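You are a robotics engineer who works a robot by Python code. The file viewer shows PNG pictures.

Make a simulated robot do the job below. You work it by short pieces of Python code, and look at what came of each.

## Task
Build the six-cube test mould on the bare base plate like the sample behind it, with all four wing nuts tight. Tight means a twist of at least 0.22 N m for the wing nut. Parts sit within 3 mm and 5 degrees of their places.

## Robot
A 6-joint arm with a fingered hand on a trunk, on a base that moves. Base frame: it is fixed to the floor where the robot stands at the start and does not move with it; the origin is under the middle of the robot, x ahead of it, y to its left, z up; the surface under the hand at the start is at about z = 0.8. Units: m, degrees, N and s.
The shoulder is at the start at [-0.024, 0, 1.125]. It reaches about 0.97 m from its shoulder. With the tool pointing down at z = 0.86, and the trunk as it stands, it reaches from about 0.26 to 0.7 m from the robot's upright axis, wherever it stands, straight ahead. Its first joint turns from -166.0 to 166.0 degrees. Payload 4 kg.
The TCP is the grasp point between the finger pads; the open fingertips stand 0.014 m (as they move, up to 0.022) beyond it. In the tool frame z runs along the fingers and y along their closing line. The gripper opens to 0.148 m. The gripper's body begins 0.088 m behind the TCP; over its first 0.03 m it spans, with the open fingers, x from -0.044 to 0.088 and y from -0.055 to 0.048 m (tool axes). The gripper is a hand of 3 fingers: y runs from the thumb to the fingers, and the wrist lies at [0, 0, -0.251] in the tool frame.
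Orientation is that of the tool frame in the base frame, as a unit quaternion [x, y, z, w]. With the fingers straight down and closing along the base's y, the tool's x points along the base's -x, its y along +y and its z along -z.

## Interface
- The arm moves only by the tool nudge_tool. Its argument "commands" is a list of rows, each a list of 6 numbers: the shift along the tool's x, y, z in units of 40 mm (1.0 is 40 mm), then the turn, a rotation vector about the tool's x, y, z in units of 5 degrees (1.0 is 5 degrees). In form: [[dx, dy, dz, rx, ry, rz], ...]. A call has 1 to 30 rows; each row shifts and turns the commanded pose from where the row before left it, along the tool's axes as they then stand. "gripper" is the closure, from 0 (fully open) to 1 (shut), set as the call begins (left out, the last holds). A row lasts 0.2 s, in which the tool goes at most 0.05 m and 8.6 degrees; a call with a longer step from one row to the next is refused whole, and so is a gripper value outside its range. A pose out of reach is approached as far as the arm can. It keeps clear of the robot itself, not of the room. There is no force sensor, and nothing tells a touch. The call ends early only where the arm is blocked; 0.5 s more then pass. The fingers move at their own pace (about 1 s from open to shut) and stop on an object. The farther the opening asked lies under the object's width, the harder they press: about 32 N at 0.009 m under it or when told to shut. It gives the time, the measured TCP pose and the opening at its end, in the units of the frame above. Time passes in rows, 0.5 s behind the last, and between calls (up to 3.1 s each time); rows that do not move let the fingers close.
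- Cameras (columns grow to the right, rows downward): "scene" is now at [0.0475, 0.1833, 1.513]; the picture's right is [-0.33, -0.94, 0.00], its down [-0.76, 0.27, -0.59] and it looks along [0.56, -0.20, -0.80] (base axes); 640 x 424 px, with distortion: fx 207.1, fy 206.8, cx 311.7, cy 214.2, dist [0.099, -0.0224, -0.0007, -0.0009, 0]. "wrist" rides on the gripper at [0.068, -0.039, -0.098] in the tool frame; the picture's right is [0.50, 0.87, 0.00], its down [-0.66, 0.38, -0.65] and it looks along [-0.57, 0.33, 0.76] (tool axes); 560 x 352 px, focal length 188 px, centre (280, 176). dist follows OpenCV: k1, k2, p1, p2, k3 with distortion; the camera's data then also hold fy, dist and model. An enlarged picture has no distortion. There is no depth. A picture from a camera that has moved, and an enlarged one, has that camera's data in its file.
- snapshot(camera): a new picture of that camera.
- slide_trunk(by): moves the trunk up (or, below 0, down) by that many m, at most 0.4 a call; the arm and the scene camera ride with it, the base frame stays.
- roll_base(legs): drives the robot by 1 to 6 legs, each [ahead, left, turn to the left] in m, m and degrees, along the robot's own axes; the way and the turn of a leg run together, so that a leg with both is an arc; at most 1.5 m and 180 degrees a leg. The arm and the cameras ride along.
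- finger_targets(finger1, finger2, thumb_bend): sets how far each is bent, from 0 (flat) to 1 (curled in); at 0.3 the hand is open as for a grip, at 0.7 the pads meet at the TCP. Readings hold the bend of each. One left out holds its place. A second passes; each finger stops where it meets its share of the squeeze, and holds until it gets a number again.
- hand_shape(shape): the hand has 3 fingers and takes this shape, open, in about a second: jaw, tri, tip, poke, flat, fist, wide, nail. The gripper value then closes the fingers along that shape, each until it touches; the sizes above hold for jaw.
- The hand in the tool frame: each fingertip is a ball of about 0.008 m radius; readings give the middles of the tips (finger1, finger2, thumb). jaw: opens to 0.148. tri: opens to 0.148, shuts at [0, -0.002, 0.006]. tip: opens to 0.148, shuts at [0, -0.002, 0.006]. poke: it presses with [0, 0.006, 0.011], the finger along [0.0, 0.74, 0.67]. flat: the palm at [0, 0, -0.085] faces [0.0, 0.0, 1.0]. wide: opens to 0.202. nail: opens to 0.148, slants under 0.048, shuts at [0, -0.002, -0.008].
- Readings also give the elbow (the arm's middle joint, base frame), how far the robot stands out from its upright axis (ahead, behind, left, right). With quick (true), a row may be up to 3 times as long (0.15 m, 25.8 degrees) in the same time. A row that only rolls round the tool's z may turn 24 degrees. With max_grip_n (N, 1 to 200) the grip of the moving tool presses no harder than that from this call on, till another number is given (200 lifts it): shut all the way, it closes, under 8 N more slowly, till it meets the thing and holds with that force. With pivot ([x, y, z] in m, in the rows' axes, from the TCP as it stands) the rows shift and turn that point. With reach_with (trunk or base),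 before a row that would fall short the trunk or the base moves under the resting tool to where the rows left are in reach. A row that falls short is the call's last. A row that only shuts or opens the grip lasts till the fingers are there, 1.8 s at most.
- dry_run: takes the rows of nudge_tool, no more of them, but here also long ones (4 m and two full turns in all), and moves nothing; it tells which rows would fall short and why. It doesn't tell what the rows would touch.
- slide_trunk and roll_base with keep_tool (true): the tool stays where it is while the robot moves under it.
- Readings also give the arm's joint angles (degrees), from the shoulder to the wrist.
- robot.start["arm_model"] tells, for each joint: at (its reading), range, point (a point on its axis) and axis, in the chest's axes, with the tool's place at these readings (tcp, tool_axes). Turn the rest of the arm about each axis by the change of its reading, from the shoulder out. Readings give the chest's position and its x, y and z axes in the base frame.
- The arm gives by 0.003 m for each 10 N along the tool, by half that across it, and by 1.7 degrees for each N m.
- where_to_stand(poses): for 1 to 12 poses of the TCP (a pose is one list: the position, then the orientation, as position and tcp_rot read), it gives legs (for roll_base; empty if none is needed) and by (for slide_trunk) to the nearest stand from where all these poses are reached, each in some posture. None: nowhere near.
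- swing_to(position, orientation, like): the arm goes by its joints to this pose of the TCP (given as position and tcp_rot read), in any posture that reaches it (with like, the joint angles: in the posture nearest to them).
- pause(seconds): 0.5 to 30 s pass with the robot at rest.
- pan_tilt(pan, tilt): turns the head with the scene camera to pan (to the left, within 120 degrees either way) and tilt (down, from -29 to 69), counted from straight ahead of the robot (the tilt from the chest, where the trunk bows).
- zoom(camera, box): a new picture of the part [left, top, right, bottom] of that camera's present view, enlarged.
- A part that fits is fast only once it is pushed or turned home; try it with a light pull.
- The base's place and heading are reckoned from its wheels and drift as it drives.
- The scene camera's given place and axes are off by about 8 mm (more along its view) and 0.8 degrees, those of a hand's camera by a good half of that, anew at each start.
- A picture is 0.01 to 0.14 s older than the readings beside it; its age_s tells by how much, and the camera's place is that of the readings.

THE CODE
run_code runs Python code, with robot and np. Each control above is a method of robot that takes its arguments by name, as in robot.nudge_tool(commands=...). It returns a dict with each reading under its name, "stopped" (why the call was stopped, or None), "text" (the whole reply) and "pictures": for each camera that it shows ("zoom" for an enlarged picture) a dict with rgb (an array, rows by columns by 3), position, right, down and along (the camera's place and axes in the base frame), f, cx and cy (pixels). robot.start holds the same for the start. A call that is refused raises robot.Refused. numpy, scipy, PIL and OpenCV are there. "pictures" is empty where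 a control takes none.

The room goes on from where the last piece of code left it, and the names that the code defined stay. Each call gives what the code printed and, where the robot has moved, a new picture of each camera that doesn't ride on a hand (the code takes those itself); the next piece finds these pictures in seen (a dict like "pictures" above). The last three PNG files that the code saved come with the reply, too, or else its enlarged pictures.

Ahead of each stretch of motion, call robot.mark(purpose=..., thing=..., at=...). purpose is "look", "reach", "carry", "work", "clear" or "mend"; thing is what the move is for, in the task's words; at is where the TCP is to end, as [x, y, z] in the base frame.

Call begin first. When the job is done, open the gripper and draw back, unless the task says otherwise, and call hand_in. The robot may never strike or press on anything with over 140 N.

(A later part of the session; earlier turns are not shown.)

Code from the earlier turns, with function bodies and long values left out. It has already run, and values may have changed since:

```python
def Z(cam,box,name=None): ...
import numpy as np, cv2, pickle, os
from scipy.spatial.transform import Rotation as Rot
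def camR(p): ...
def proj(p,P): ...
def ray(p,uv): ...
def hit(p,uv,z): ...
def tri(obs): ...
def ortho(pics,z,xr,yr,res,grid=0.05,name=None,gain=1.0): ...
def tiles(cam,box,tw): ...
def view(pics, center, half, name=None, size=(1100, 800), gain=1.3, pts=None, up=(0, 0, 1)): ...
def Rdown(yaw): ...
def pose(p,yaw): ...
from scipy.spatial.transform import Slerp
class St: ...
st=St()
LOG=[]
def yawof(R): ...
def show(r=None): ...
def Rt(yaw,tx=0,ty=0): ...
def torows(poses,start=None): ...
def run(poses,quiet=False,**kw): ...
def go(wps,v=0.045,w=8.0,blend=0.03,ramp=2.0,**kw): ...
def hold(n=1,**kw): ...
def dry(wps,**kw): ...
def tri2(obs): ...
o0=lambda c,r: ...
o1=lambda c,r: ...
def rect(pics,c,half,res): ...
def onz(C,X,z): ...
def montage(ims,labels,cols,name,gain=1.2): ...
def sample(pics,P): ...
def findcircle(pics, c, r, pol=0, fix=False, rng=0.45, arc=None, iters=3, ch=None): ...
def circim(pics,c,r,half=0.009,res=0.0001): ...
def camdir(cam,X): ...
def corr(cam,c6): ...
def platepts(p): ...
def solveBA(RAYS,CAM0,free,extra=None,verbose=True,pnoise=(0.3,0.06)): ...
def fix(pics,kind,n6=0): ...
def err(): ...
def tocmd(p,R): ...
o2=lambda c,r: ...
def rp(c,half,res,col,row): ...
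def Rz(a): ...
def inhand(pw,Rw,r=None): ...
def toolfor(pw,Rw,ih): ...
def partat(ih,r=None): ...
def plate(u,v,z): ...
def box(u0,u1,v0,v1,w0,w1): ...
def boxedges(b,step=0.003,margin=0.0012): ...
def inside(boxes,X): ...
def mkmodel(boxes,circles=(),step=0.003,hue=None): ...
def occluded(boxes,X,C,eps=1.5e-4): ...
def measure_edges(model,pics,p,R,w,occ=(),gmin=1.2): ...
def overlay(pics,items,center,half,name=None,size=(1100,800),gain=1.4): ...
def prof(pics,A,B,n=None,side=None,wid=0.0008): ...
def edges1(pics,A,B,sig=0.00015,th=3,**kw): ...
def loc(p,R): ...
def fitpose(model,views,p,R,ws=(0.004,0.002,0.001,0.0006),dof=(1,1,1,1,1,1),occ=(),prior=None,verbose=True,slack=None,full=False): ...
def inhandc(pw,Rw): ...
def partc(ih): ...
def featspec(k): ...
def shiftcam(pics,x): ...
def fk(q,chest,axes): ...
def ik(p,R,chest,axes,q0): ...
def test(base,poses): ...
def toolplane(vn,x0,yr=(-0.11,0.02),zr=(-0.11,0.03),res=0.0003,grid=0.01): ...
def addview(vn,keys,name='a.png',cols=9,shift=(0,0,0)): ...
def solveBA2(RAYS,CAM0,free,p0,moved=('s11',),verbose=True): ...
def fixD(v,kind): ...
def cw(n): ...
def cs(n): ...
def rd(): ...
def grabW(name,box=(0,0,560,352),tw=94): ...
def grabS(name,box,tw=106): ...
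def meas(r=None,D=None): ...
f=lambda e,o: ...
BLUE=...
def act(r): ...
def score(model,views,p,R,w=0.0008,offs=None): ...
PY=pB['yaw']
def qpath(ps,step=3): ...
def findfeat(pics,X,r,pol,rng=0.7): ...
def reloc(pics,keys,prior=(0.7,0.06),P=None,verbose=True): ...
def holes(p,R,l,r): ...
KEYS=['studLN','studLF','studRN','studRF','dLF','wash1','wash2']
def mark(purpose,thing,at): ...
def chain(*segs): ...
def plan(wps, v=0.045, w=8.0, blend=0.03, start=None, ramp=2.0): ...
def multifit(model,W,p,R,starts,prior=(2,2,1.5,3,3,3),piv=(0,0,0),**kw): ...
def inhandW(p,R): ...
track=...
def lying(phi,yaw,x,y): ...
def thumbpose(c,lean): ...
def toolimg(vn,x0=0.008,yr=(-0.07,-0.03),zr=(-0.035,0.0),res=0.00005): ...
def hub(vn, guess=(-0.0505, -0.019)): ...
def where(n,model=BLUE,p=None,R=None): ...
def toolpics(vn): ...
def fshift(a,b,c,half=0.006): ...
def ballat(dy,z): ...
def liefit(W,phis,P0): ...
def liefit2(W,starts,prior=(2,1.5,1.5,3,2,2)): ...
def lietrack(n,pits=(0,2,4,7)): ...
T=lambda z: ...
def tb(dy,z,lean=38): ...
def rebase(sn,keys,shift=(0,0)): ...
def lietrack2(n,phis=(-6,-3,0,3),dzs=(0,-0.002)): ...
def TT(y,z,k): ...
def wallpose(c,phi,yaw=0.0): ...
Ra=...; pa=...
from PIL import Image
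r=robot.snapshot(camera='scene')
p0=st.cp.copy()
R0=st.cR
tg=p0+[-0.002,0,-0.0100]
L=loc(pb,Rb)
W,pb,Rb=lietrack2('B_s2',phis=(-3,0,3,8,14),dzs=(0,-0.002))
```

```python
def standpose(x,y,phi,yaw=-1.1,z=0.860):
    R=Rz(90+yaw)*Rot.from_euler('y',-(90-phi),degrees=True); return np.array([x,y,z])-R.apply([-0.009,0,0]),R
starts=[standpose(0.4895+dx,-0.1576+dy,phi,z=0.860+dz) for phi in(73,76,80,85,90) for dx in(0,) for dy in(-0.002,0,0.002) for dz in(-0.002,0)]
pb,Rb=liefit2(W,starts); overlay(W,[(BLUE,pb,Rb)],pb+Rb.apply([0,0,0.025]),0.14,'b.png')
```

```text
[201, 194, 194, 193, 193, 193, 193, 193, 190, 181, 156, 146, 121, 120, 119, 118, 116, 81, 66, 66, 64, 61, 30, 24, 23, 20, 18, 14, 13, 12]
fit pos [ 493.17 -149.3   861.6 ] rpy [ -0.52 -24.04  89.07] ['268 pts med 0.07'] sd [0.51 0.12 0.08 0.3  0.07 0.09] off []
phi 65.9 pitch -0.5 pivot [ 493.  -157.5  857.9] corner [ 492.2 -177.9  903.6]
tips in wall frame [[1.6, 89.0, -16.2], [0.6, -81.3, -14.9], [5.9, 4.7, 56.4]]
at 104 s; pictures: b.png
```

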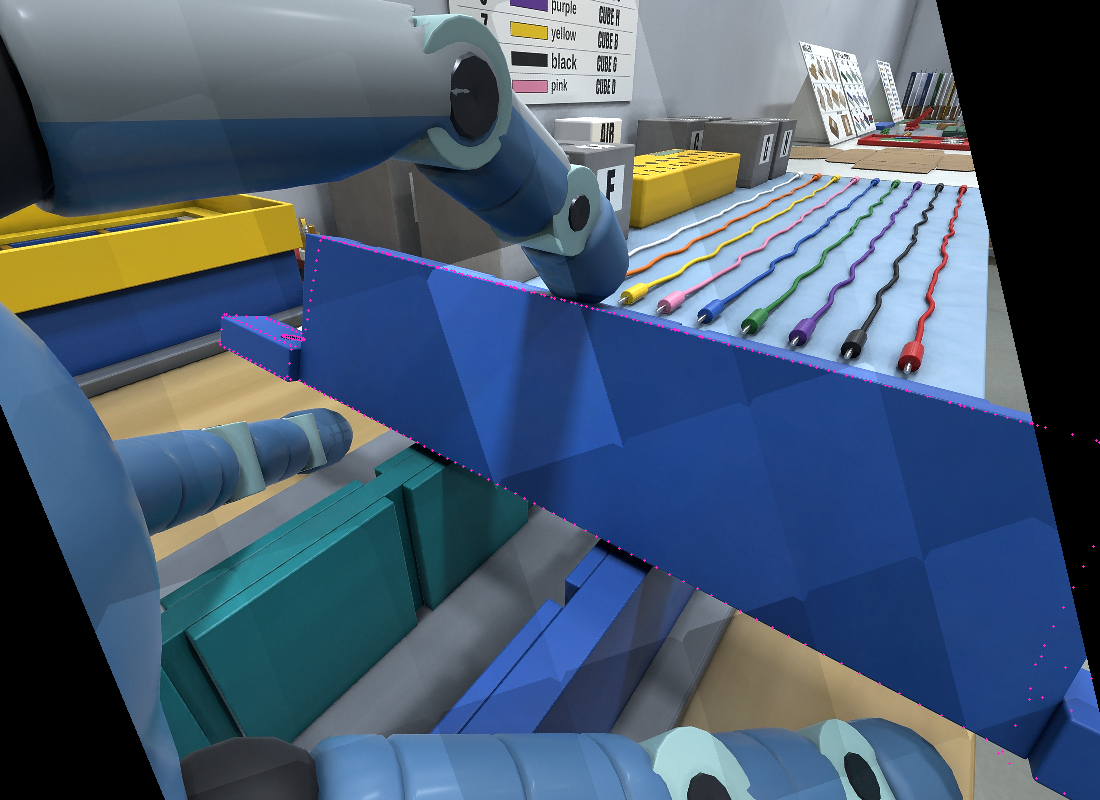

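```python
res=[]
for phi in(72,74,76,78,80,84,90):
  for dy in(-0.001,0.001):
    for dz in(-0.0025,-0.001):
        p0,R0=standpose(0.4895,-0.1576+dy,phi,z=0.860+dz)
        p1,R1=fitpose(BLUE,[W],p0,R0,ws=(0.002,0.0015,0.001,0.0006),prior=(0.5,1.5,1.5,0.7,0.5,0.5),verbose=False)
        L1=loc(p1,R1); res.append((score(BLUE,[W],p1,R1),phi,np.degrees(np.arcsin(R1.apply([0,0,1])[2])),np.round(L1(-9,0,0)*1e3,1),p1,R1))
res.sort(key=lambda x:-x[0])
for x in res[:12]: print(int(x[0]),x[1],round(x[2],1),x[3])
pb,Rb=res[0][4:6]
overlay(W,[(BLUE,pb,Rb)],pb+Rb.apply([0,0,0.025]),0.16,'b.png')
```

```text
191 74 73.7 [ 489.6 -157.3  860.6]
190 72 73.2 [ 489.6 -157.2  860.5]
190 74 73.7 [ 489.6 -157.3  860.6]
188 72 73.2 [ 489.6 -157.2  860.4]
179 72 72.7 [ 489.6 -157.3  860.2]
174 76 74.5 [ 489.4 -157.3  860.8]
157 74 73.7 [ 489.7 -160.2  857.3]
139 76 75.3 [ 489.8 -160.5  857.4]
134 76 75.0 [ 489.9 -160.2  857.7]
130 72 70.9 [ 489.1 -158.   858.8]
127 78 77.4 [ 489.8 -160.8  857.7]
119 80 80.3 [ 489.9 -161.1  858.2]
at 104 s; pictures: b.png
```

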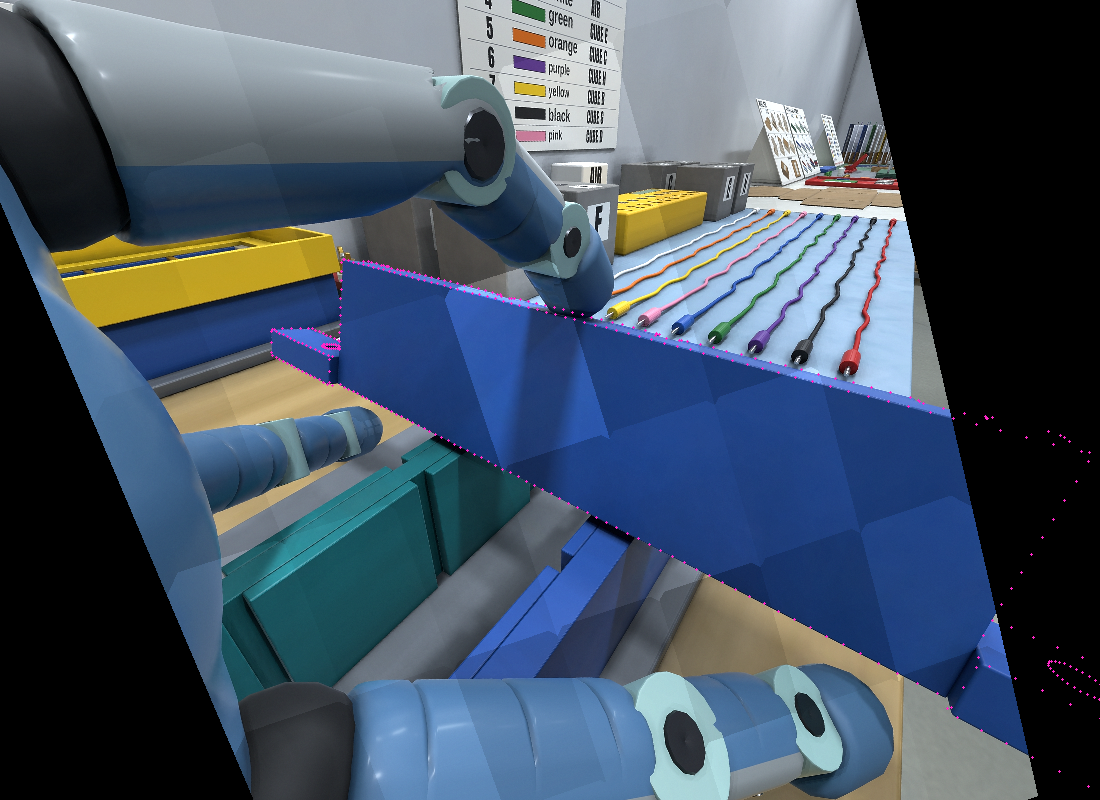

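```python
pm,Rm=meas(); print('tips in wall frame',[np.round(Rb.inv().apply(pm+Rm.apply(t)-pb)*1e3,1).tolist() for t in st.r['fingertips']])
p0=st.cp.copy(); R0=st.cR
mark('mend','blue side wall',p0+[0,0.013,0])
run([(p0+[0,d/1e3,0],R0) for d in(1.5,3.5,6,8.5,10.5,12,13)])
def standfit(n,phis=(80,84,87,90,93),x=0.4895,y=-0.1574):
    W=grabW(n); res=[]
    for phi in phis:
      for dy in(-0.002,0,0.002):
        for dz in(-0.0015,0,0.0015):
            p0,R0=standpose(x,y+dy,phi,z=0.860+dz)
            p1,R1=fitpose(BLUE,[W],p0,R0,ws=(0.002,0.001,0.0006),prior=(0.7,1.5,1.5,1.0,0.5,0.7),verbose=False)
            L1=loc(p1,R1); res.append((score(BLUE,[W],p1,R1),phi,90-np.degrees(np.arctan2(-R1.apply([0,0,1])[1],R1.apply([0,0,1])[2])),np.round(L1(-9,0,0)*1e3,1),p1,R1))
    res.sort(key=lambda x:-x[0])
    for r in res[:6]: print(int(r[0]),r[1],round(r[2],1),r[3])
    p,R=res[0][4:6]; overlay(W,[(BLUE,p,R)],p+R.apply([0,0,0.025]),0.16,'b.png')
    pm,Rm=meas(); print('tips in wall frame',[np.round(R.inv().apply(pm+Rm.apply(t)-p)*1e3,1).tolist() for t in st.r['fingertips']])
    return W,p,R
W,pb,Rb=standfit('B_s3')
```

```text
tips in wall frame [[2.7, 85.5, -17.2], [1.7, -84.8, -15.9], [-2.7, 1.3, 55.3]]
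t 106.0 stop=None pos [ 0.4884 -0.1422  0.9009] yaw -8.88 zax [-0.0149 -0.9852 -0.1707] open 0.0953
   meas-cmd mm [-3.4  0.7 -1.9] deg [ 0.07 -0.27 -0.21] bend [0.15, 0.15, 0.68] tips [[0.0857, 0.0518, -0.0034], [-0.083, 0.055, -0.0038], [0.001, -0.0171, 0.0094]]
   q [-15.1, 51.1, 0.0, 132.7, -76.0, 79.4, 12.7] chest [0.1624, 0.0203, 1.1294] base [0.2197, 0.0215, 0.1]
238 93 90.5 [ 489.6 -156.6  859.4]
238 93 90.5 [ 489.6 -156.5  859.4]
237 93 90.5 [ 489.6 -156.6  859.4]
237 93 90.5 [ 489.6 -156.5  859.4]
236 93 90.5 [ 489.6 -156.6  859.4]
236 93 90.5 [ 489.6 -156.5  859.4]
tips in wall frame [[17.2, 86.1, -10.4], [18.9, -82.6, -10.1], [-7.4, 2.6, 56.8]]
at 106 s; pictures: scene, b.png
```

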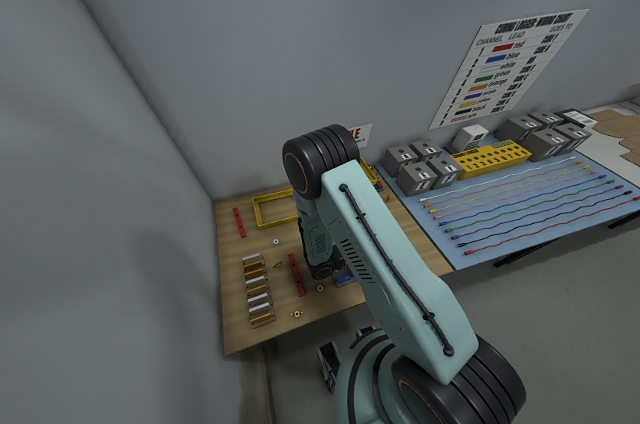

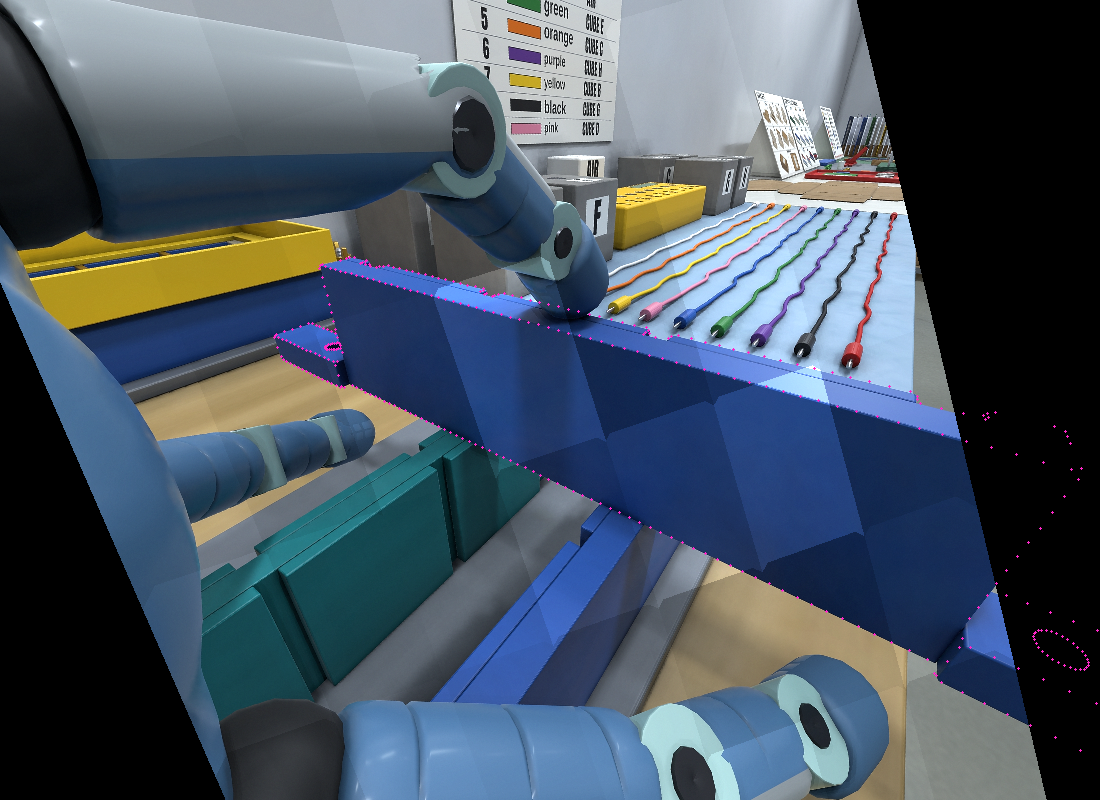

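```python
for i,(p,R,r) in enumerate(LOG[:45]):
    print(i,round(r['time_s'],1),np.round(p,4),round(yawof(R),1),np.round(R.apply([0,0,1]),2),'m',np.round(r['position'],4),r['bend'],np.round(np.array(r['fingertips'])*1e3).astype(int).tolist())
print(len(LOG))
```

```text
0 3.1 [ 0.414 -0.055  0.93 ] -90.0 [ 0.  0. -1.] m [ 0.4129 -0.0556  0.9283] [0.5, 0.5, 0.5] [[39, 24, 6], [-39, 22, 6], [0, -45, 6]]
1 4.5 [ 0.4126 -0.047   0.8457] -91.9 [-0. -0. -1.] m [ 0.4115 -0.0472  0.844 ] [0.54, 0.54, 0.54] [[34, 19, 6], [-34, 19, 6], [0, -38, 5]]
2 5.8 [ 0.4136 -0.048   0.8447] -91.9 [-0. -0. -1.] m [ 0.4124 -0.0474  0.8433] [0.62, 0.62, 0.63] [[20, 11, 6], [-21, 11, 6], [0, -21, 6]]
3 8.6 [ 0.5327 -0.102   0.8707] -91.0 [-0. -0. -1.] m [ 0.5323 -0.1025  0.8706] [0.71, 0.71, 0.7] [[6, 2, 6], [-4, 4, 6], [1, -6, 5]]
4 10.7 [ 0.4137 -0.0487  0.8356] -91.9 [-0.  0. -1.] m [ 0.4127 -0.049   0.8354] [0.54, 0.54, 0.54] [[34, 19, 5], [-33, 18, 5], [0, -38, 5]]
5 12.8 [ 0.4137 -0.0487  0.8356] -91.9 [-0.  0. -1.] m [ 0.4137 -0.0484  0.8363] [0.65, 0.65, 0.63] [[15, 9, 6], [-14, 9, 7], [-1, -22, 7]]
6 13.9 [ 0.4137 -0.0487  0.8356] -91.9 [-0.  0. -1.] m [ 0.4134 -0.0499  0.8347] [0.71, 0.71, 0.63] [[7, 6, 2], [-3, 7, 4], [0, -19, 4]]
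7 15.0 [ 0.4137 -0.0487  0.8476] -91.9 [-0.  0. -1.] m [ 0.413  -0.049   0.8476] [0.71, 0.71, 0.63] [[7, 6, 2], [-3, 7, 4], [-1, -19, 6]]
8 17.9 [ 0.5324 -0.1033  0.8617] -92.3 [-0.01  0.02 -1.  ] m [ 0.5317 -0.1032  0.8603] [0.71, 0.71, 0.63] [[7, 6, 2], [-2, 7, 4], [-1, -19, 6]]
9 19.8 [ 0.5332 -0.103   0.852 ] -93.1 [-0.01  0.04 -1.  ] m [ 0.5337 -0.103   0.8514] [0.71, 0.71, 0.63] [[7, 6, 2], [-2, 7, 4], [-1, -19, 6]]
10 20.9 [ 0.5332 -0.103   0.845 ] -93.1 [-0.01  0.04 -1.  ] m [ 0.5321 -0.1032  0.8438] [0.71, 0.71, 0.63] [[7, 6, 2], [-2, 7, 4], [-1, -19, 6]]
11 24.3 [ 0.534 -0.114  0.92 ] -101.4 [ 0. -0. -1.] m [ 0.5344 -0.1144  0.9201] [0.5, 0.5, 0.5] [[38, 22, 5], [-38, 23, 5], [0, -45, 6]]
12 27.4 [ 0.684  -0.0942  0.842 ] -101.3 [ 0.  0. -1.] m [ 0.6821 -0.094   0.8423] [0.54, 0.54, 0.54] [[33, 20, 6], [-32, 19, 6], [-1, -38, 6]]
13 28.7 [ 0.684  -0.0942  0.842 ] -101.3 [ 0.  0. -1.] m [ 0.6807 -0.0932  0.8439] [0.56, 0.56, 0.7] [[24, 22, 7], [-25, 22, 7], [0, -2, 4]]
14 29.6 [ 0.684  -0.0942  0.842 ] -101.3 [ 0.  0. -1.] m [ 0.6808 -0.0936  0.843 ] [0.57, 0.57, 0.72] [[25, 18, 7], [-24, 20, 8], [0, -4, 4]]
15 30.7 [ 0.684  -0.0942  0.857 ] -101.3 [ 0.  0. -1.] m [ 0.6815 -0.0935  0.8564] [0.57, 0.57, 0.72] [[25, 18, 7], [-25, 19, 7], [0, -5, 5]]
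16 37.1 [ 0.4703 -0.1011  0.8679] 89.5 [-0.17 -0.01 -0.98] m [ 0.4687 -0.1002  0.869 ] [0.57, 0.57, 0.72] [[25, 18, 7], [-25, 19, 7], [0, -5, 6]]
17 38.9 [ 0.4703 -0.1012  0.8502] 89.2 [-0.15 -0.01 -0.99] m [ 0.4681 -0.0996  0.8519] [0.57, 0.57, 0.72] [[24, 19, 7], [-25, 19, 7], [0, -4, 4]]
18 40.2 [ 0.4703 -0.1012  0.8502] 89.2 [-0.15 -0.01 -0.99] m [ 0.4672 -0.1     0.8519] [0.48, 0.48, 0.62] [[41, 25, 6], [-42, 25, 6], [0, -24, 7]]
19 45.7 [0.7403 0.3771 0.8419] -0.8 [ 0.    0.17 -0.98] m [0.7384 0.3798 0.8415] [0.48, 0.48, 0.61] [[41, 25, 6], [-42, 25, 6], [0, -24, 6]]
20 47.1 [0.7403 0.3771 0.8419] -0.8 [ 0.    0.17 -0.98] m [0.7384 0.3799 0.8418] [0.61, 0.61, 0.7] [[20, 15, 7], [-20, 16, 8], [1, -8, 6]]
21 48.9 [0.7403 0.3771 0.8419] -0.8 [ 0.    0.17 -0.98] m [0.7389 0.3795 0.842 ] [0.59, 0.61, 0.69] [[23, 15, 6], [-19, 15, 7], [0, -10, 6]]
22 53.3 [ 0.5904 -0.1045  0.8701] -91.0 [ 0.12 -0.   -0.99] m [ 0.5878 -0.1016  0.8684] [0.61, 0.67, 0.7] [[21, 12, 7], [-14, 6, 4], [0, -6, 5]]
23 57.4 [0.7272 0.3541 0.8265] 2.1 [-0.01  0.19 -0.98] m [0.7247 0.3555 0.8275] [0.5, 0.5, 0.5] [[39, 22, 6], [-39, 22, 6], [0, -45, 6]]
24 58.0 [0.7272 0.3562 0.8223] 2.1 [-0.01  0.19 -0.98] m [0.7242 0.3565 0.8232] [0.5, 0.5, 0.5] [[39, 22, 6], [-39, 22, 6], [0, -45, 6]]
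25 58.5 [0.7272 0.3564 0.8203] 2.1 [-0.01  0.19 -0.98] m [0.7243 0.3564 0.8227] [0.5, 0.5, 0.5] [[39, 22, 6], [-39, 22, 6], [0, -45, 6]]
26 60.7 [0.7273 0.3519 0.8394] 2.1 [-0.02  0.59 -0.81] m [0.7247 0.3526 0.8392] [0.5, 0.5, 0.49] [[39, 22, 6], [-39, 22, 6], [0, -45, 6]]
27 61.4 [0.7273 0.3519 0.8374] 2.1 [-0.02  0.59 -0.81] m [0.7251 0.3508 0.84  ] [0.5, 0.5, 0.5] [[39, 22, 6], [-39, 22, 6], [0, -44, 6]]
28 62.3 [0.7273 0.3519 0.8354] 2.1 [-0.02  0.59 -0.81] m [0.7262 0.3508 0.8373] [0.5, 0.5, 0.51] [[39, 22, 6], [-39, 22, 6], [0, -44, 6]]
29 64.2 [0.732 0.362 0.84 ] 2.1 [-0.  0. -1.] m [0.7287 0.3625 0.8402] [0.5, 0.5, 0.5] [[39, 22, 6], [-39, 22, 6], [0, -46, 6]]
30 65.3 [0.7335 0.3607 0.8145] 2.1 [-0.  0. -1.] m [0.7318 0.3606 0.8153] [0.47, 0.47, 0.47] [[44, 25, 6], [-43, 25, 6], [0, -50, 7]]
31 66.4 [0.7335 0.3607 0.8145] 2.1 [-0.  0. -1.] m [0.7316 0.361  0.8154] [0.51, 0.51, 0.5] [[38, 22, 6], [-36, 22, 6], [0, -44, 6]]
32 67.5 [0.7335 0.3607 0.8145] 2.1 [-0.  0. -1.] m [0.7326 0.3616 0.8132] [0.68, 0.69, 0.51] [[8, 18, -1], [-7, 18, -1], [1, -42, 6]]
33 68.9 [0.7355 0.3587 0.8285] 2.1 [-0.  0. -1.] m [0.7335 0.3595 0.8282] [0.69, 0.69, 0.52] [[7, 17, -1], [-6, 18, -2], [0, -41, 6]]
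34 70.2 [0.7375 0.3527 0.8335] 2.1 [ 0.09  0.   -1.  ] m [0.7351 0.3536 0.8308] [0.69, 0.7, 0.51] [[6, 18, -1], [-6, 18, -2], [0, -41, 6]]
35 71.7 [0.7898 0.3486 0.8174] 3.8 [ 0.16  0.01 -0.99] m [0.788  0.35   0.8161] [0.69, 0.7, 0.51] [[6, 18, -1], [-6, 18, -2], [0, -41, 6]]
36 73.3 [0.7898 0.3486 0.8174] 3.8 [ 0.16  0.01 -0.99] m [0.7888 0.3494 0.8222] [0.48, 0.48, 0.48] [[43, 25, 5], [-42, 24, 5], [-1, -49, 6]]
37 75.7 [0.733  0.3302 0.8449] 4.3 [-0.05  0.61 -0.79] m [0.7307 0.3316 0.8463] [0.5, 0.5, 0.5] [[40, 23, 6], [-39, 21, 6], [0, -45, 6]]
38 78.0 [0.7235 0.343  0.868 ] 4.8 [-0. -0. -1.] m [0.7202 0.344  0.8686] [0.5, 0.5, 0.5] [[40, 23, 6], [-39, 21, 6], [0, -45, 6]]
39 79.5 [0.7235 0.343  0.868 ] 4.8 [-0. -0. -1.] m [0.7875 0.3443 0.8695] [0.5, 0.5, 0.5] [[40, 23, 6], [-39, 21, 6], [0, -45, 6]]
40 80.7 [0.7235 0.343  0.868 ] 4.8 [-0. -0. -1.] m [0.7876 0.3434 0.8691] [0.24, 0.24, 0.42] [[77, 45, 1], [-78, 44, 2], [1, -41, 5]]
41 82.0 [0.7908 0.3433 0.8697] 4.9 [ 0.  0. -1.] m [0.7876 0.3434 0.8691] [0.3, 0.29, 0.55] [[71, 40, 6], [-71, 41, 6], [0, -34, 6]]
42 83.4 [0.7968 0.3414 0.8195] 4.6 [ 0.01 -0.09 -1.  ] m [0.794  0.3424 0.8188] [0.3, 0.29, 0.55] [[71, 40, 6], [-71, 41, 6], [0, -34, 6]]
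43 84.3 [0.7961 0.3375 0.8199] 4.6 [ 0.01 -0.09 -1.  ] m [0.7946 0.3399 0.8187] [0.29, 0.3, 0.55] [[72, 41, 6], [-72, 41, 6], [0, -34, 6]]
44 85.6 [0.7961 0.3375 0.8199] 4.6 [ 0.01 -0.09 -1.  ] m [0.7939 0.3378 0.821 ] [0.28, 0.28, 0.69] [[72, 46, 6], [-71, 46, 5], [-1, -15, 9]]
59
at 106 s; pictures: none, as the robot has not moved
```

```python
print(np.round(pb,4),np.round(Rb.as_euler('xyz',degrees=True),2))
yawB=Rb.as_euler('xyz',degrees=True)[2]-90
cB=pb+Rb.apply([-0.002,0,0]); cB[2]=0.86
Rg=Rt(yawB); pg=cB+Rg.apply([0,0.005,0]); pg[2]=0.8955
print(yawB,pg,st.cp)
Rs=st.cR
sl=Slerp([0,1],Rot.concatenate([Rs,Rg]))
wa=[(st.cp+[0,0.014,0.005],sl(0.03),0.008),(np.array([pg[0],-0.130,0.915]),sl(0.45))]
psa=plan(wa,w=7.5,blend=0.01)
wb=[(np.array([pg[0],-0.140,0.912]),sl(0.85)),(pg+[0.0008,0,0],Rg,0.008)]
psb=plan(wb,w=7.5,blend=0.01,start=psa[-1])
print(len(psa),len(psb)); print(np.round(qpath(psa+psb,2),1))
for p,R in (psa+psb)[::2]:
    print(np.round(p,3),[np.round((p+R.apply(t))[1:]*1e3).astype(int).tolist() for t in([0.085,0.053,-0.003],[0.039,0.0225,0.006],[0,-0.045,0.006])])
```

```text
[ 0.4898 -0.1476  0.8593] [-0.23  0.51 88.62]
-1.3798205851415446 [ 0.48991683 -0.14456821  0.8955    ] [ 0.49182855 -0.14298218  0.90280672]
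8 8
[[ -15.1   50.3    0.   132.7  -76.1   79.2   11.8    0. ]
 [ -16.    43.4    0.   135.8  -75.5   72.5    8.2    0. ]
 [ -11.8   32.1    0.   140.6  -77.9   59.7    1.6    0. ]
 [  -5.9   23.     0.   143.2  -77.9   47.7   -7.3    0. ]
 [  -3.6   20.7    0.   143.6  -77.3   43.9  -10.7    0. ]
 [   6.6   14.3    0.   143.6  -69.5   29.6  -29.1    0. ]
 [  19.5   11.9    0.   140.8  -32.5   18.6  -77.     0. ]
 [  28.4   15.5    0.   137.     6.7   20.2 -123.1    0. ]
 [  29.4   16.2    0.   136.5   10.4   21.1 -127.5    0. ]]
[ 0.492 -0.141  0.903] [[-128, 850], [-143, 879], [-155, 947]]
[ 0.492 -0.129  0.909] [[-109, 858], [-127, 885], [-149, 950]]
[ 0.491 -0.13   0.912] [[-97, 867], [-122, 889], [-158, 947]]
[ 0.49  -0.13   0.915] [[-89, 878], [-118, 894], [-166, 943]]
[ 0.49  -0.131  0.915] [[-87, 880], [-117, 895], [-168, 941]]
[ 0.49  -0.135  0.914] [[-85, 890], [-117, 897], [-177, 930]]
[ 0.49  -0.14   0.911] [[-85, 902], [-118, 900], [-185, 915]]
[ 0.491 -0.144  0.897] [[-89, 899], [-121, 891], [-189, 893]]
at 106 s; pictures: none, as the robot has not moved
```

```python
mark('mend','blue side wall',pg)
act(robot.finger_targets(thumb_bend=0.46))
run(psa)
psb=plan(wb,w=5.5,blend=0.01)
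run(psb,gripper=0.5)
W=grabW('B_s4',(120,0,480,270))
pb2,Rb2=multifit(BLUE,W,pb,Rb,[((x,y,0),(0,0,0)) for x in(-2,0,2) for y in(-2,0,2)],piv=(0,0,0.036))
overlay(W,[(BLUE,pb2,Rb2)],pb2+[0,0,0.04],0.12,'b.png')
print(np.round(pb2,4),np.round(Rb2.as_euler('xyz',degrees=True),2)); print(np.round(inhandW(pb2,Rb2)[0]*1e3,1))
```

```text
t 107.3 stop=None pos [ 0.4895 -0.1418  0.9004] yaw -8.88 zax [-0.0149 -0.9852 -0.1707] open 0.1162
   meas-cmd mm [-2.3  1.1 -2.4] deg [ 0.07 -0.27 -0.21] bend [0.14, 0.14, 0.37] tips [[0.087, 0.0499, -0.0048], [-0.0871, 0.0498, -0.0033], [0.0, -0.048, 0.0041]]
   q [-15.3, 51.0, 0.0, 132.7, -75.8, 79.2, 12.6] chest [0.1625, 0.0204, 1.1294] base [0.2197, 0.0216, 0.1]
t 109.4 stop=None pos [ 0.4871 -0.1283  0.9124] yaw -2.64 zax [-0.008  -0.6997 -0.7144] open 0.1136
   meas-cmd mm [-2.8  1.7 -2.6] deg [-0.27 -0.29 -0.37] bend [0.14, 0.14, 0.39] tips [[0.087, 0.0499, -0.0048], [-0.0871, 0.0498, -0.0033], [-0.0002, -0.0452, 0.0034]]
   q [-5.5, 22.4, 0.0, 143.9, -78.1, 46.0, -7.0] chest [0.1626, 0.0205, 1.1294] base [0.2197, 0.0216, 0.1]
t 111.7 stop=None pos [ 0.4898 -0.1421  0.892 ] yaw -1.68 zax [ 0.01   -0.0021 -0.9999] open 0.0736
   meas-cmd mm [-0.9  2.4 -3.5] deg [-0.12 -0.57 -0.3 ] bend [0.5, 0.5, 0.5] tips [[0.0379, 0.0229, 0.0061], [-0.0385, 0.022, 0.006], [-0.0002, -0.0442, 0.006]]
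   q [29.4, 16.2, 0.0, 137.3, 11.7, 19.8, -128.4] chest [0.1625, 0.0202, 1.1294] base [0.2197, 0.0216, 0.1]
scores [259, 258, 258, 257, 256, 255, 255, 151, 69]
fit pos [ 490.73 -146.75  859.89] rpy [-0.14 -0.06 88.35] ['272 pts med 0.04'] sd [0.14 0.07 0.16 0.09 0.1  0.04] off []
[ 0.4907 -0.1468  0.8599] [-0.14 -0.06 88.35]
[-0.7 -4.5 32.1]
at 112 s; pictures: scene, b.png
```

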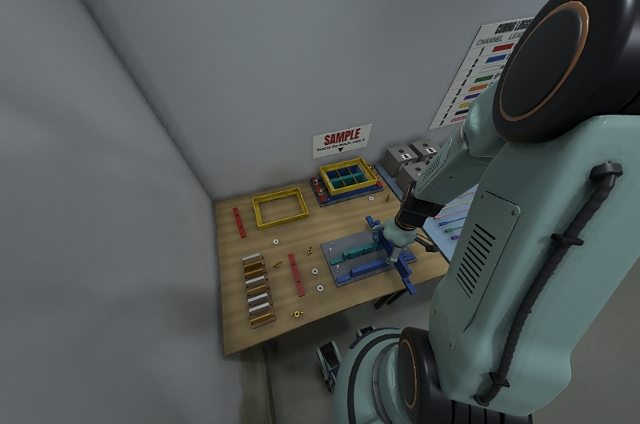

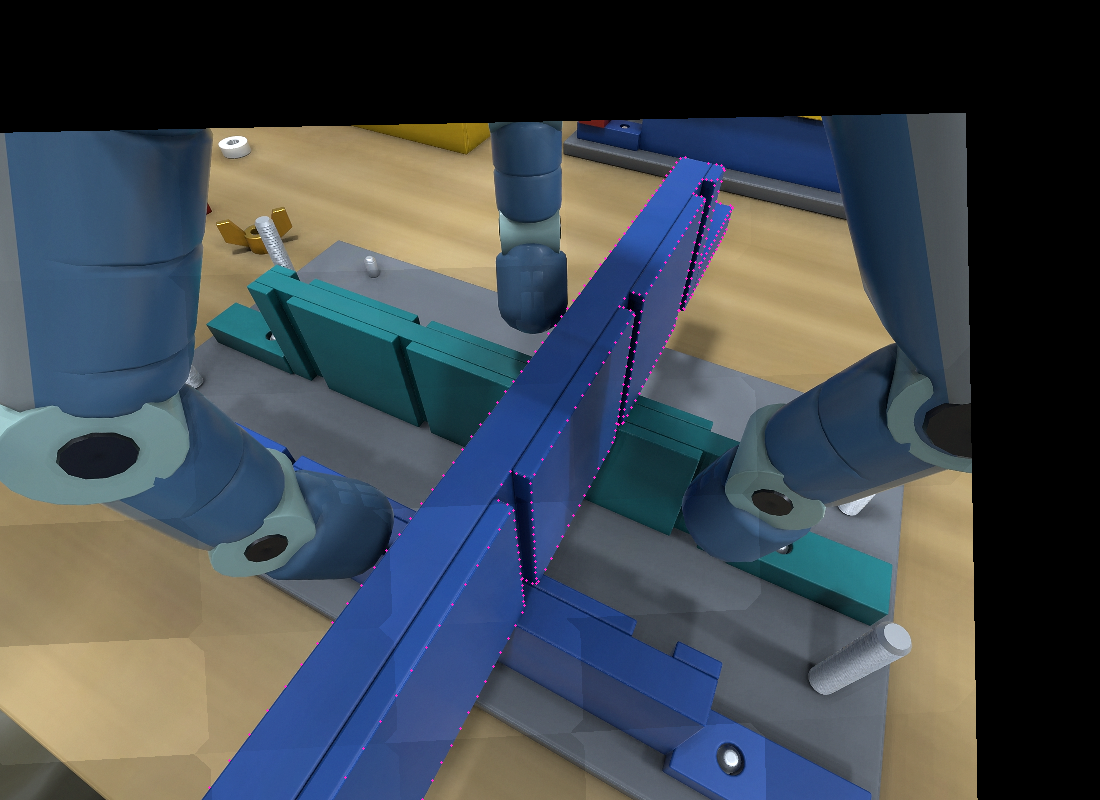

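```python
mark('reach','blue side wall',st.cp+[0.0007,-0.0015,0.0025])
run([(st.cp+[0.0007,-0.0015,0.0025],st.cR)],gripper=0.7)
hold(1,gripper=1,max_grip_n=200)
hold(5)
```

```text
t 112.4 stop=None pos [ 0.489  -0.1442  0.8945] yaw -1.68 zax [ 0.008  -0.0021 -1.    ] open 0.0463
   meas-cmd mm [-2.5  1.8 -3.5] deg [-0.12 -0.46 -0.3 ] bend [0.59, 0.6, 0.57] tips [[0.0254, 0.0142, 0.0048], [-0.0236, 0.0133, 0.0049], [-0.0008, -0.0298, 0.005]]
   q [29.6, 16.0, 0.0, 137.2, 11.5, 20.1, -128.5] chest [0.1625, 0.0205, 1.1294] base [0.2197, 0.0216, 0.1]
t 113.7 stop=None pos [ 0.4893 -0.1437  0.8944] yaw -1.68 zax [ 0.008  -0.0021 -1.    ] open 0.0168
   meas-cmd mm [-2.2  2.3 -3.6] deg [-0.12 -0.46 -0.3 ] bend [0.65, 0.67, 0.64] tips [[0.0146, 0.0088, 0.0064], [-0.011, 0.008, 0.0064], [0.0003, -0.0195, 0.0056]]
   q [29.6, 16.0, 0.0, 137.3, 11.5, 20.1, -128.5] chest [0.1627, 0.0207, 1.1294] base [0.2197, 0.0216, 0.1]
t 115.3 stop=None pos [ 0.489  -0.1446  0.8935] yaw -1.68 zax [ 0.008  -0.0021 -1.    ] open 0.0159
   meas-cmd mm [-2.5  1.4 -4.5] deg [-0.12 -0.46 -0.3 ] bend [0.71, 0.71, 0.64] tips [[0.0072, 0.007, 0.0018], [-0.0029, 0.0062, 0.0041], [0.0002, -0.0168, 0.0052]]
   q [29.6, 16.1, 0.0, 137.3, 11.6, 19.9, -128.5] chest [0.1627, 0.0204, 1.1294] base [0.2197, 0.0216, 0.1]
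at 115 s; pictures: scene
```

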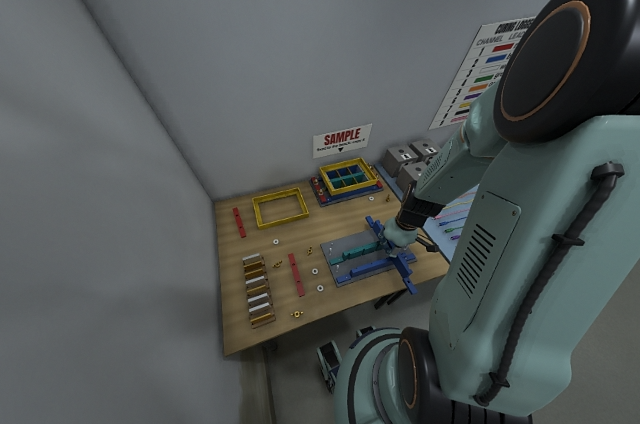

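```python
ih=inhandW(pb2,Rb2)
mark('carry','blue side wall',plate(0.067,0,0.845))
run([(st.cp+[0,0,0.003],st.cR),(st.cp+[0,0,0.008],st.cR),(st.cp+[0,0,0.012],st.cR)])
W=grabW('B_s5',(120,0,480,270))
pp,RR=partat(ih)
pb3,Rb3=multifit(BLUE,W,pp,RR,[((0,y,z),(a,t,0)) for y in(0,1.5) for z in(-2,1) for t in(-1.5,0,1.5) for a in(-3,0,3)],piv=(0,0,0.03))
overlay(W,[(BLUE,pb3,Rb3)],pb3+[0,0,0.04],0.12,'b.png')
print(np.round(pb3,4),np.round(Rb3.as_euler('xyz',degrees=True),2)); print(np.round(inhandW(pb3,Rb3)[0]*1e3,1))
```

```text
t 117.1 stop=None pos [ 0.4895 -0.1452  0.9065] yaw -1.68 zax [ 0.008  -0.0001 -1.    ] open 0.0158
   meas-cmd mm [-2.   0.8 -3.5] deg [-0.   -0.46 -0.3 ] bend [0.71, 0.71, 0.64] tips [[0.0072, 0.007, 0.0018], [-0.0034, 0.0057, 0.0048], [0.0002, -0.0168, 0.0052]]
   q [29.7, 14.0, 0.0, 137.0, 10.6, 22.4, -127.6] chest [0.1629, 0.0202, 1.1294] base [0.2197, 0.0216, 0.1]
scores [244, 242, 242, 242, 242, 241, 241, 241, 241, 240, 240, 240, 240, 240, 240, 240, 239, 239, 239, 239, 239, 239, 237, 237, 237, 236, 236, 126, 108, 108, 107, 105, 101, 96, 69, 66]
fit pos [ 490.16 -147.65  871.31] rpy [ 1.13 -0.37 88.85] ['254 pts med 0.04'] sd [0.14 0.08 0.16 0.1  0.09 0.04] off []
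[ 0.4902 -0.1476  0.8713] [ 1.13 -0.37 88.85]
[-0.5 -2.4 35.2]
at 117 s; pictures: scene, b.png
```

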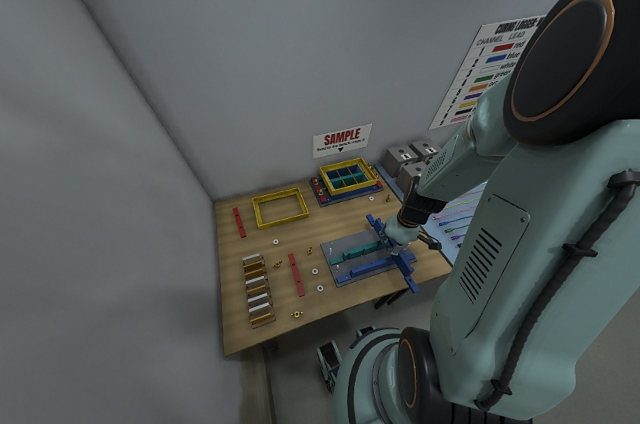

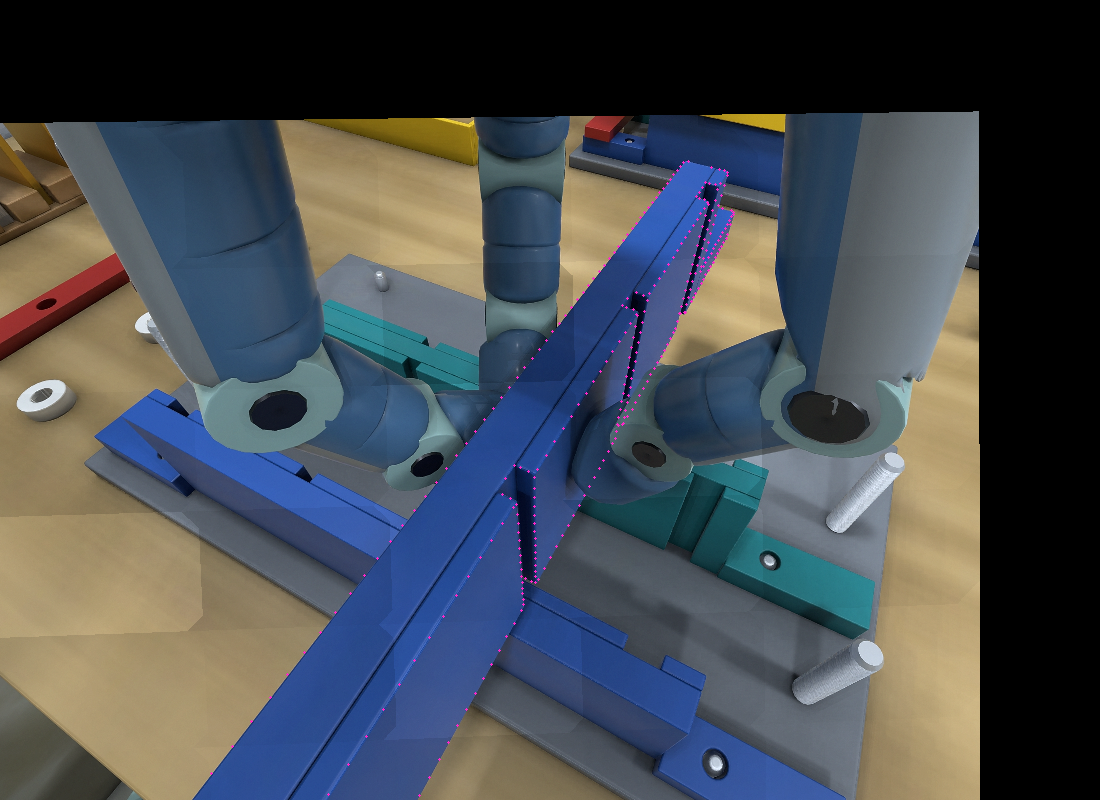

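```python
ih=inhandW(pb3,Rb3); e0=err()[0]
def tgt(pw,Rw,ih=None,e=None):
    p,R=toolfor(pw,Rw,ih); ee,eR=err(); return p-(ee if e is None else e), eR.inv()*R
RB=Rz(PY); pF=plate(0.067,0,0.81)
p1,R1=tgt(pF+[0,0,0.070],RB,ih); p2,R2=tgt(pF+[0,0,0.017],RB,ih)
sl=Slerp([0,1],Rot.concatenate([st.cR,R1]))
ps=plan([(st.cp+[0.008,0.003,0.008],sl(0.08)),(p1,R1),(p2,R2,0.014)],v=0.025,w=6.0,blend=0.012)
print(len(ps)); print(np.round(qpath(ps,3),1))
for p,R in ps[-10:]: print(np.round(p+e0+R.apply(ih[0]),4),np.round((R*ih[1]).as_euler('xyz',degrees=True),1))
```

```text
20
[[  29.5   13.7    0.   135.9    9.2   24.  -124.8    0. ]
 [  26.7   13.7    0.   133.4    7.    26.  -103.2    0. ]
 [  23.6   15.     0.   130.5    5.    27.2  -80.1    0. ]
 [  20.7   16.6    0.   127.3    3.2   28.8  -57.4    0. ]
 [  18.2   18.3    0.   123.8    1.7   30.7  -35.3    0. ]
 [  16.    21.3    0.   120.5    0.6   31.3  -15.5    0. ]
 [  15.8   26.5    0.   120.7    0.7   25.9  -15.3    0. ]
 [  15.8   26.9    0.   120.7    0.7   25.4  -15.3    0. ]]
[ 0.5599 -0.1181  0.8798] [ 0.6  0.5 28.5]
[ 0.567  -0.1149  0.8798] [ 0.5  0.5 22.5]
[ 0.5741 -0.1118  0.8799] [ 0.4  0.5 16.4]
[ 0.5813 -0.1086  0.8799] [ 0.2  0.5 10.3]
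[ 0.5884 -0.1054  0.8798] [0.1 0.5 4.3]
[ 0.594  -0.1029  0.8695] [ 0.   0.5 -0.4]
[ 0.594  -0.1028  0.8553] [-0.   0.5 -0.5]
[ 0.594  -0.1028  0.8412] [-0.   0.5 -0.5]
[ 0.594  -0.1028  0.8306] [-0.   0.5 -0.5]
[ 0.594  -0.1028  0.827 ] [-0.   0.5 -0.5]
at 117 s; pictures: none, as the robot has not moved
```

```python
run(ps)
ihc=inhandW(*partat(ih))
p,R=track(BLUE,ih,'B_h1',[300,190,440,310],keys=[k for k in KEYS if k.startswith('stud') or k.startswith('wash')])
holes(p,R,'dLF','dRF')
```

```text
t 121.6 stop=None pos [ 0.598  -0.1015  0.8623] yaw -91.15 zax [-0.0102 -0.0296 -0.9995] open 0.0155
   meas-cmd mm [-0.9  0.7 -3.4] deg [-0.11 -0.26 -0.15] bend [0.72, 0.71, 0.64] tips [[0.0048, 0.0072, 0.0011], [-0.0039, 0.0051, 0.006], [0.0002, -0.0168, 0.0052]]
   q [15.6, 27.0, 0.0, 121.5, 0.6, 24.3, -14.8] chest [0.163, 0.0203, 1.1294] base [0.2197, 0.0216, 0.1]
reloc [-0.04  0.05  0.11  0.    0.01 -0.01] cost 0.4 {'studLN': [0.07, -0.0], 'studLF': [0.15, -0.04], 'studRN': [0.14, 0.03], 'studRF': [0.21, 0.01], 'wash1': [0.18, -0.03], 'wash2': [0.08, -0.03]}
scores [53, 52, 49, 45, 45, 44, 44, 37, 28]
fit pos [ 596.23 -101.41  827.67] rpy [ 1.04 -0.1  -0.78] ['101 pts med 0.16'] sd [0.12 0.18 0.28 0.11 0.18 0.07] off []
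fit pos [ 596.49 -102.13  827.62] rpy [ 1.06 -0.18 -0.84] ['98 pts med 0.16', '280 pts med 0.75'] sd [0.44 0.43 0.93 0.11 0.16 0.06] off [[-0.17, 0.65, -0.02]]
vs predicted mm [ 0.48  1.54 -2.9 ] deg [ 1.05 -0.65 -0.37]
hole-pin mm [2.31 0.62 9.  ] [2.04 0.77 4.8 ]
at 122 s; pictures: scene, b.png, a.png
```

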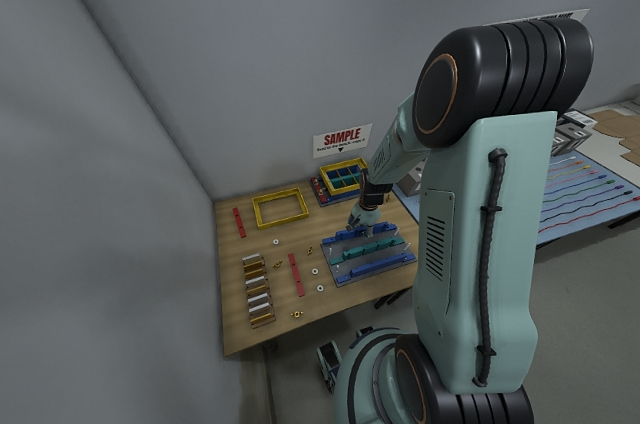

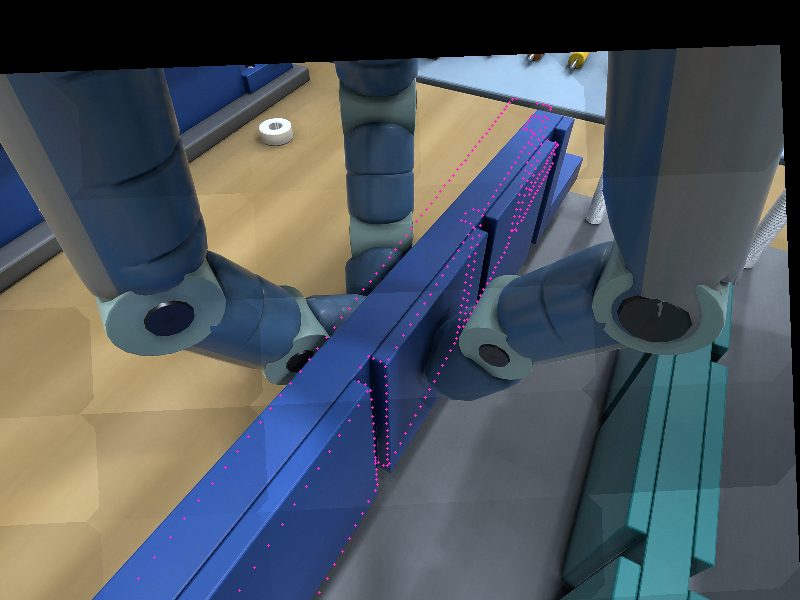

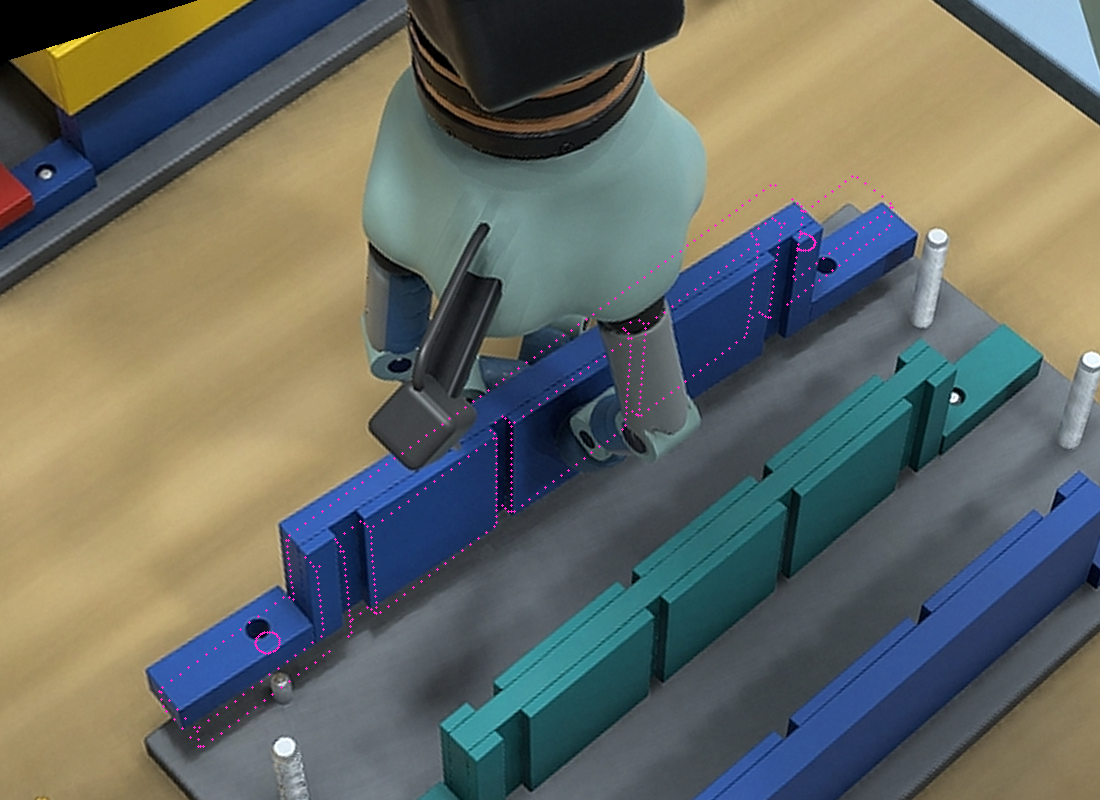

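```python
W=cw('wB_h1'); S=reloc(cs('sB_h1'),[k for k in KEYS if k.startswith('stud') or k.startswith('wash')])
pp,RR=partat(ih)
p1,R1=multifit(BLUE,W,pp,RR,[((0,0,0),(t,0,a)) for t in(0,2,4,6) for a in(-6,-4,-2,0)]+[((0,0,0),(a,0,t)) for t in(0,2,4,6) for a in(-6,-4,-2)],piv=(0,0,0.03))
p1,R1,off=fitpose(BLUE,[W,S],p1,R1,slack=[1.5,0],ws=(0.003,0.002,0.001,0.0006,0.0004),full=True)
overlay(W,[(BLUE,p1+off[0],R1)],p1+[0,0,0.04],0.1,'b.png',size=(800,600));overlay(S,[(BLUE,p1,R1)],p1+[0,0,0.03],0.17,'a.png')
holes(p1,R1,'dLF','dRF')
```

```text
reloc [-0.04  0.05  0.11  0.    0.01 -0.01] cost 0.4 {'studLN': [0.07, -0.0], 'studLF': [0.15, -0.04], 'studRN': [0.14, 0.03], 'studRF': [0.21, 0.01], 'wash1': [0.18, -0.03], 'wash2': [0.08, -0.03]}
scores [216, 215, 214, 211, 146, 140, 98, 85, 76, 70, 68, 63, 59, 51, 48, 44, 42, 40, 38, 31, 29, 29, 27, 27, 24, 22, 18, 17]
fit pos [ 593.14 -100.55  827.36] rpy [ 1.99  1.2  -4.79] ['216 pts med 0.04'] sd [0.06 0.12 0.15 0.1  0.1  0.04] off []
fit pos [ 593.79 -102.03  827.22] rpy [ 1.9   1.05 -4.75] ['217 pts med 0.06', '424 pts med 0.11'] sd [0.26 0.26 0.55 0.08 0.08 0.04] off [[-0.61, 1.45, 0.38]]
hole-pin mm [ 7.43  0.29 10.28] [-8.48  1.3   2.73]
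at 122 s; pictures: b.png, a.png
```

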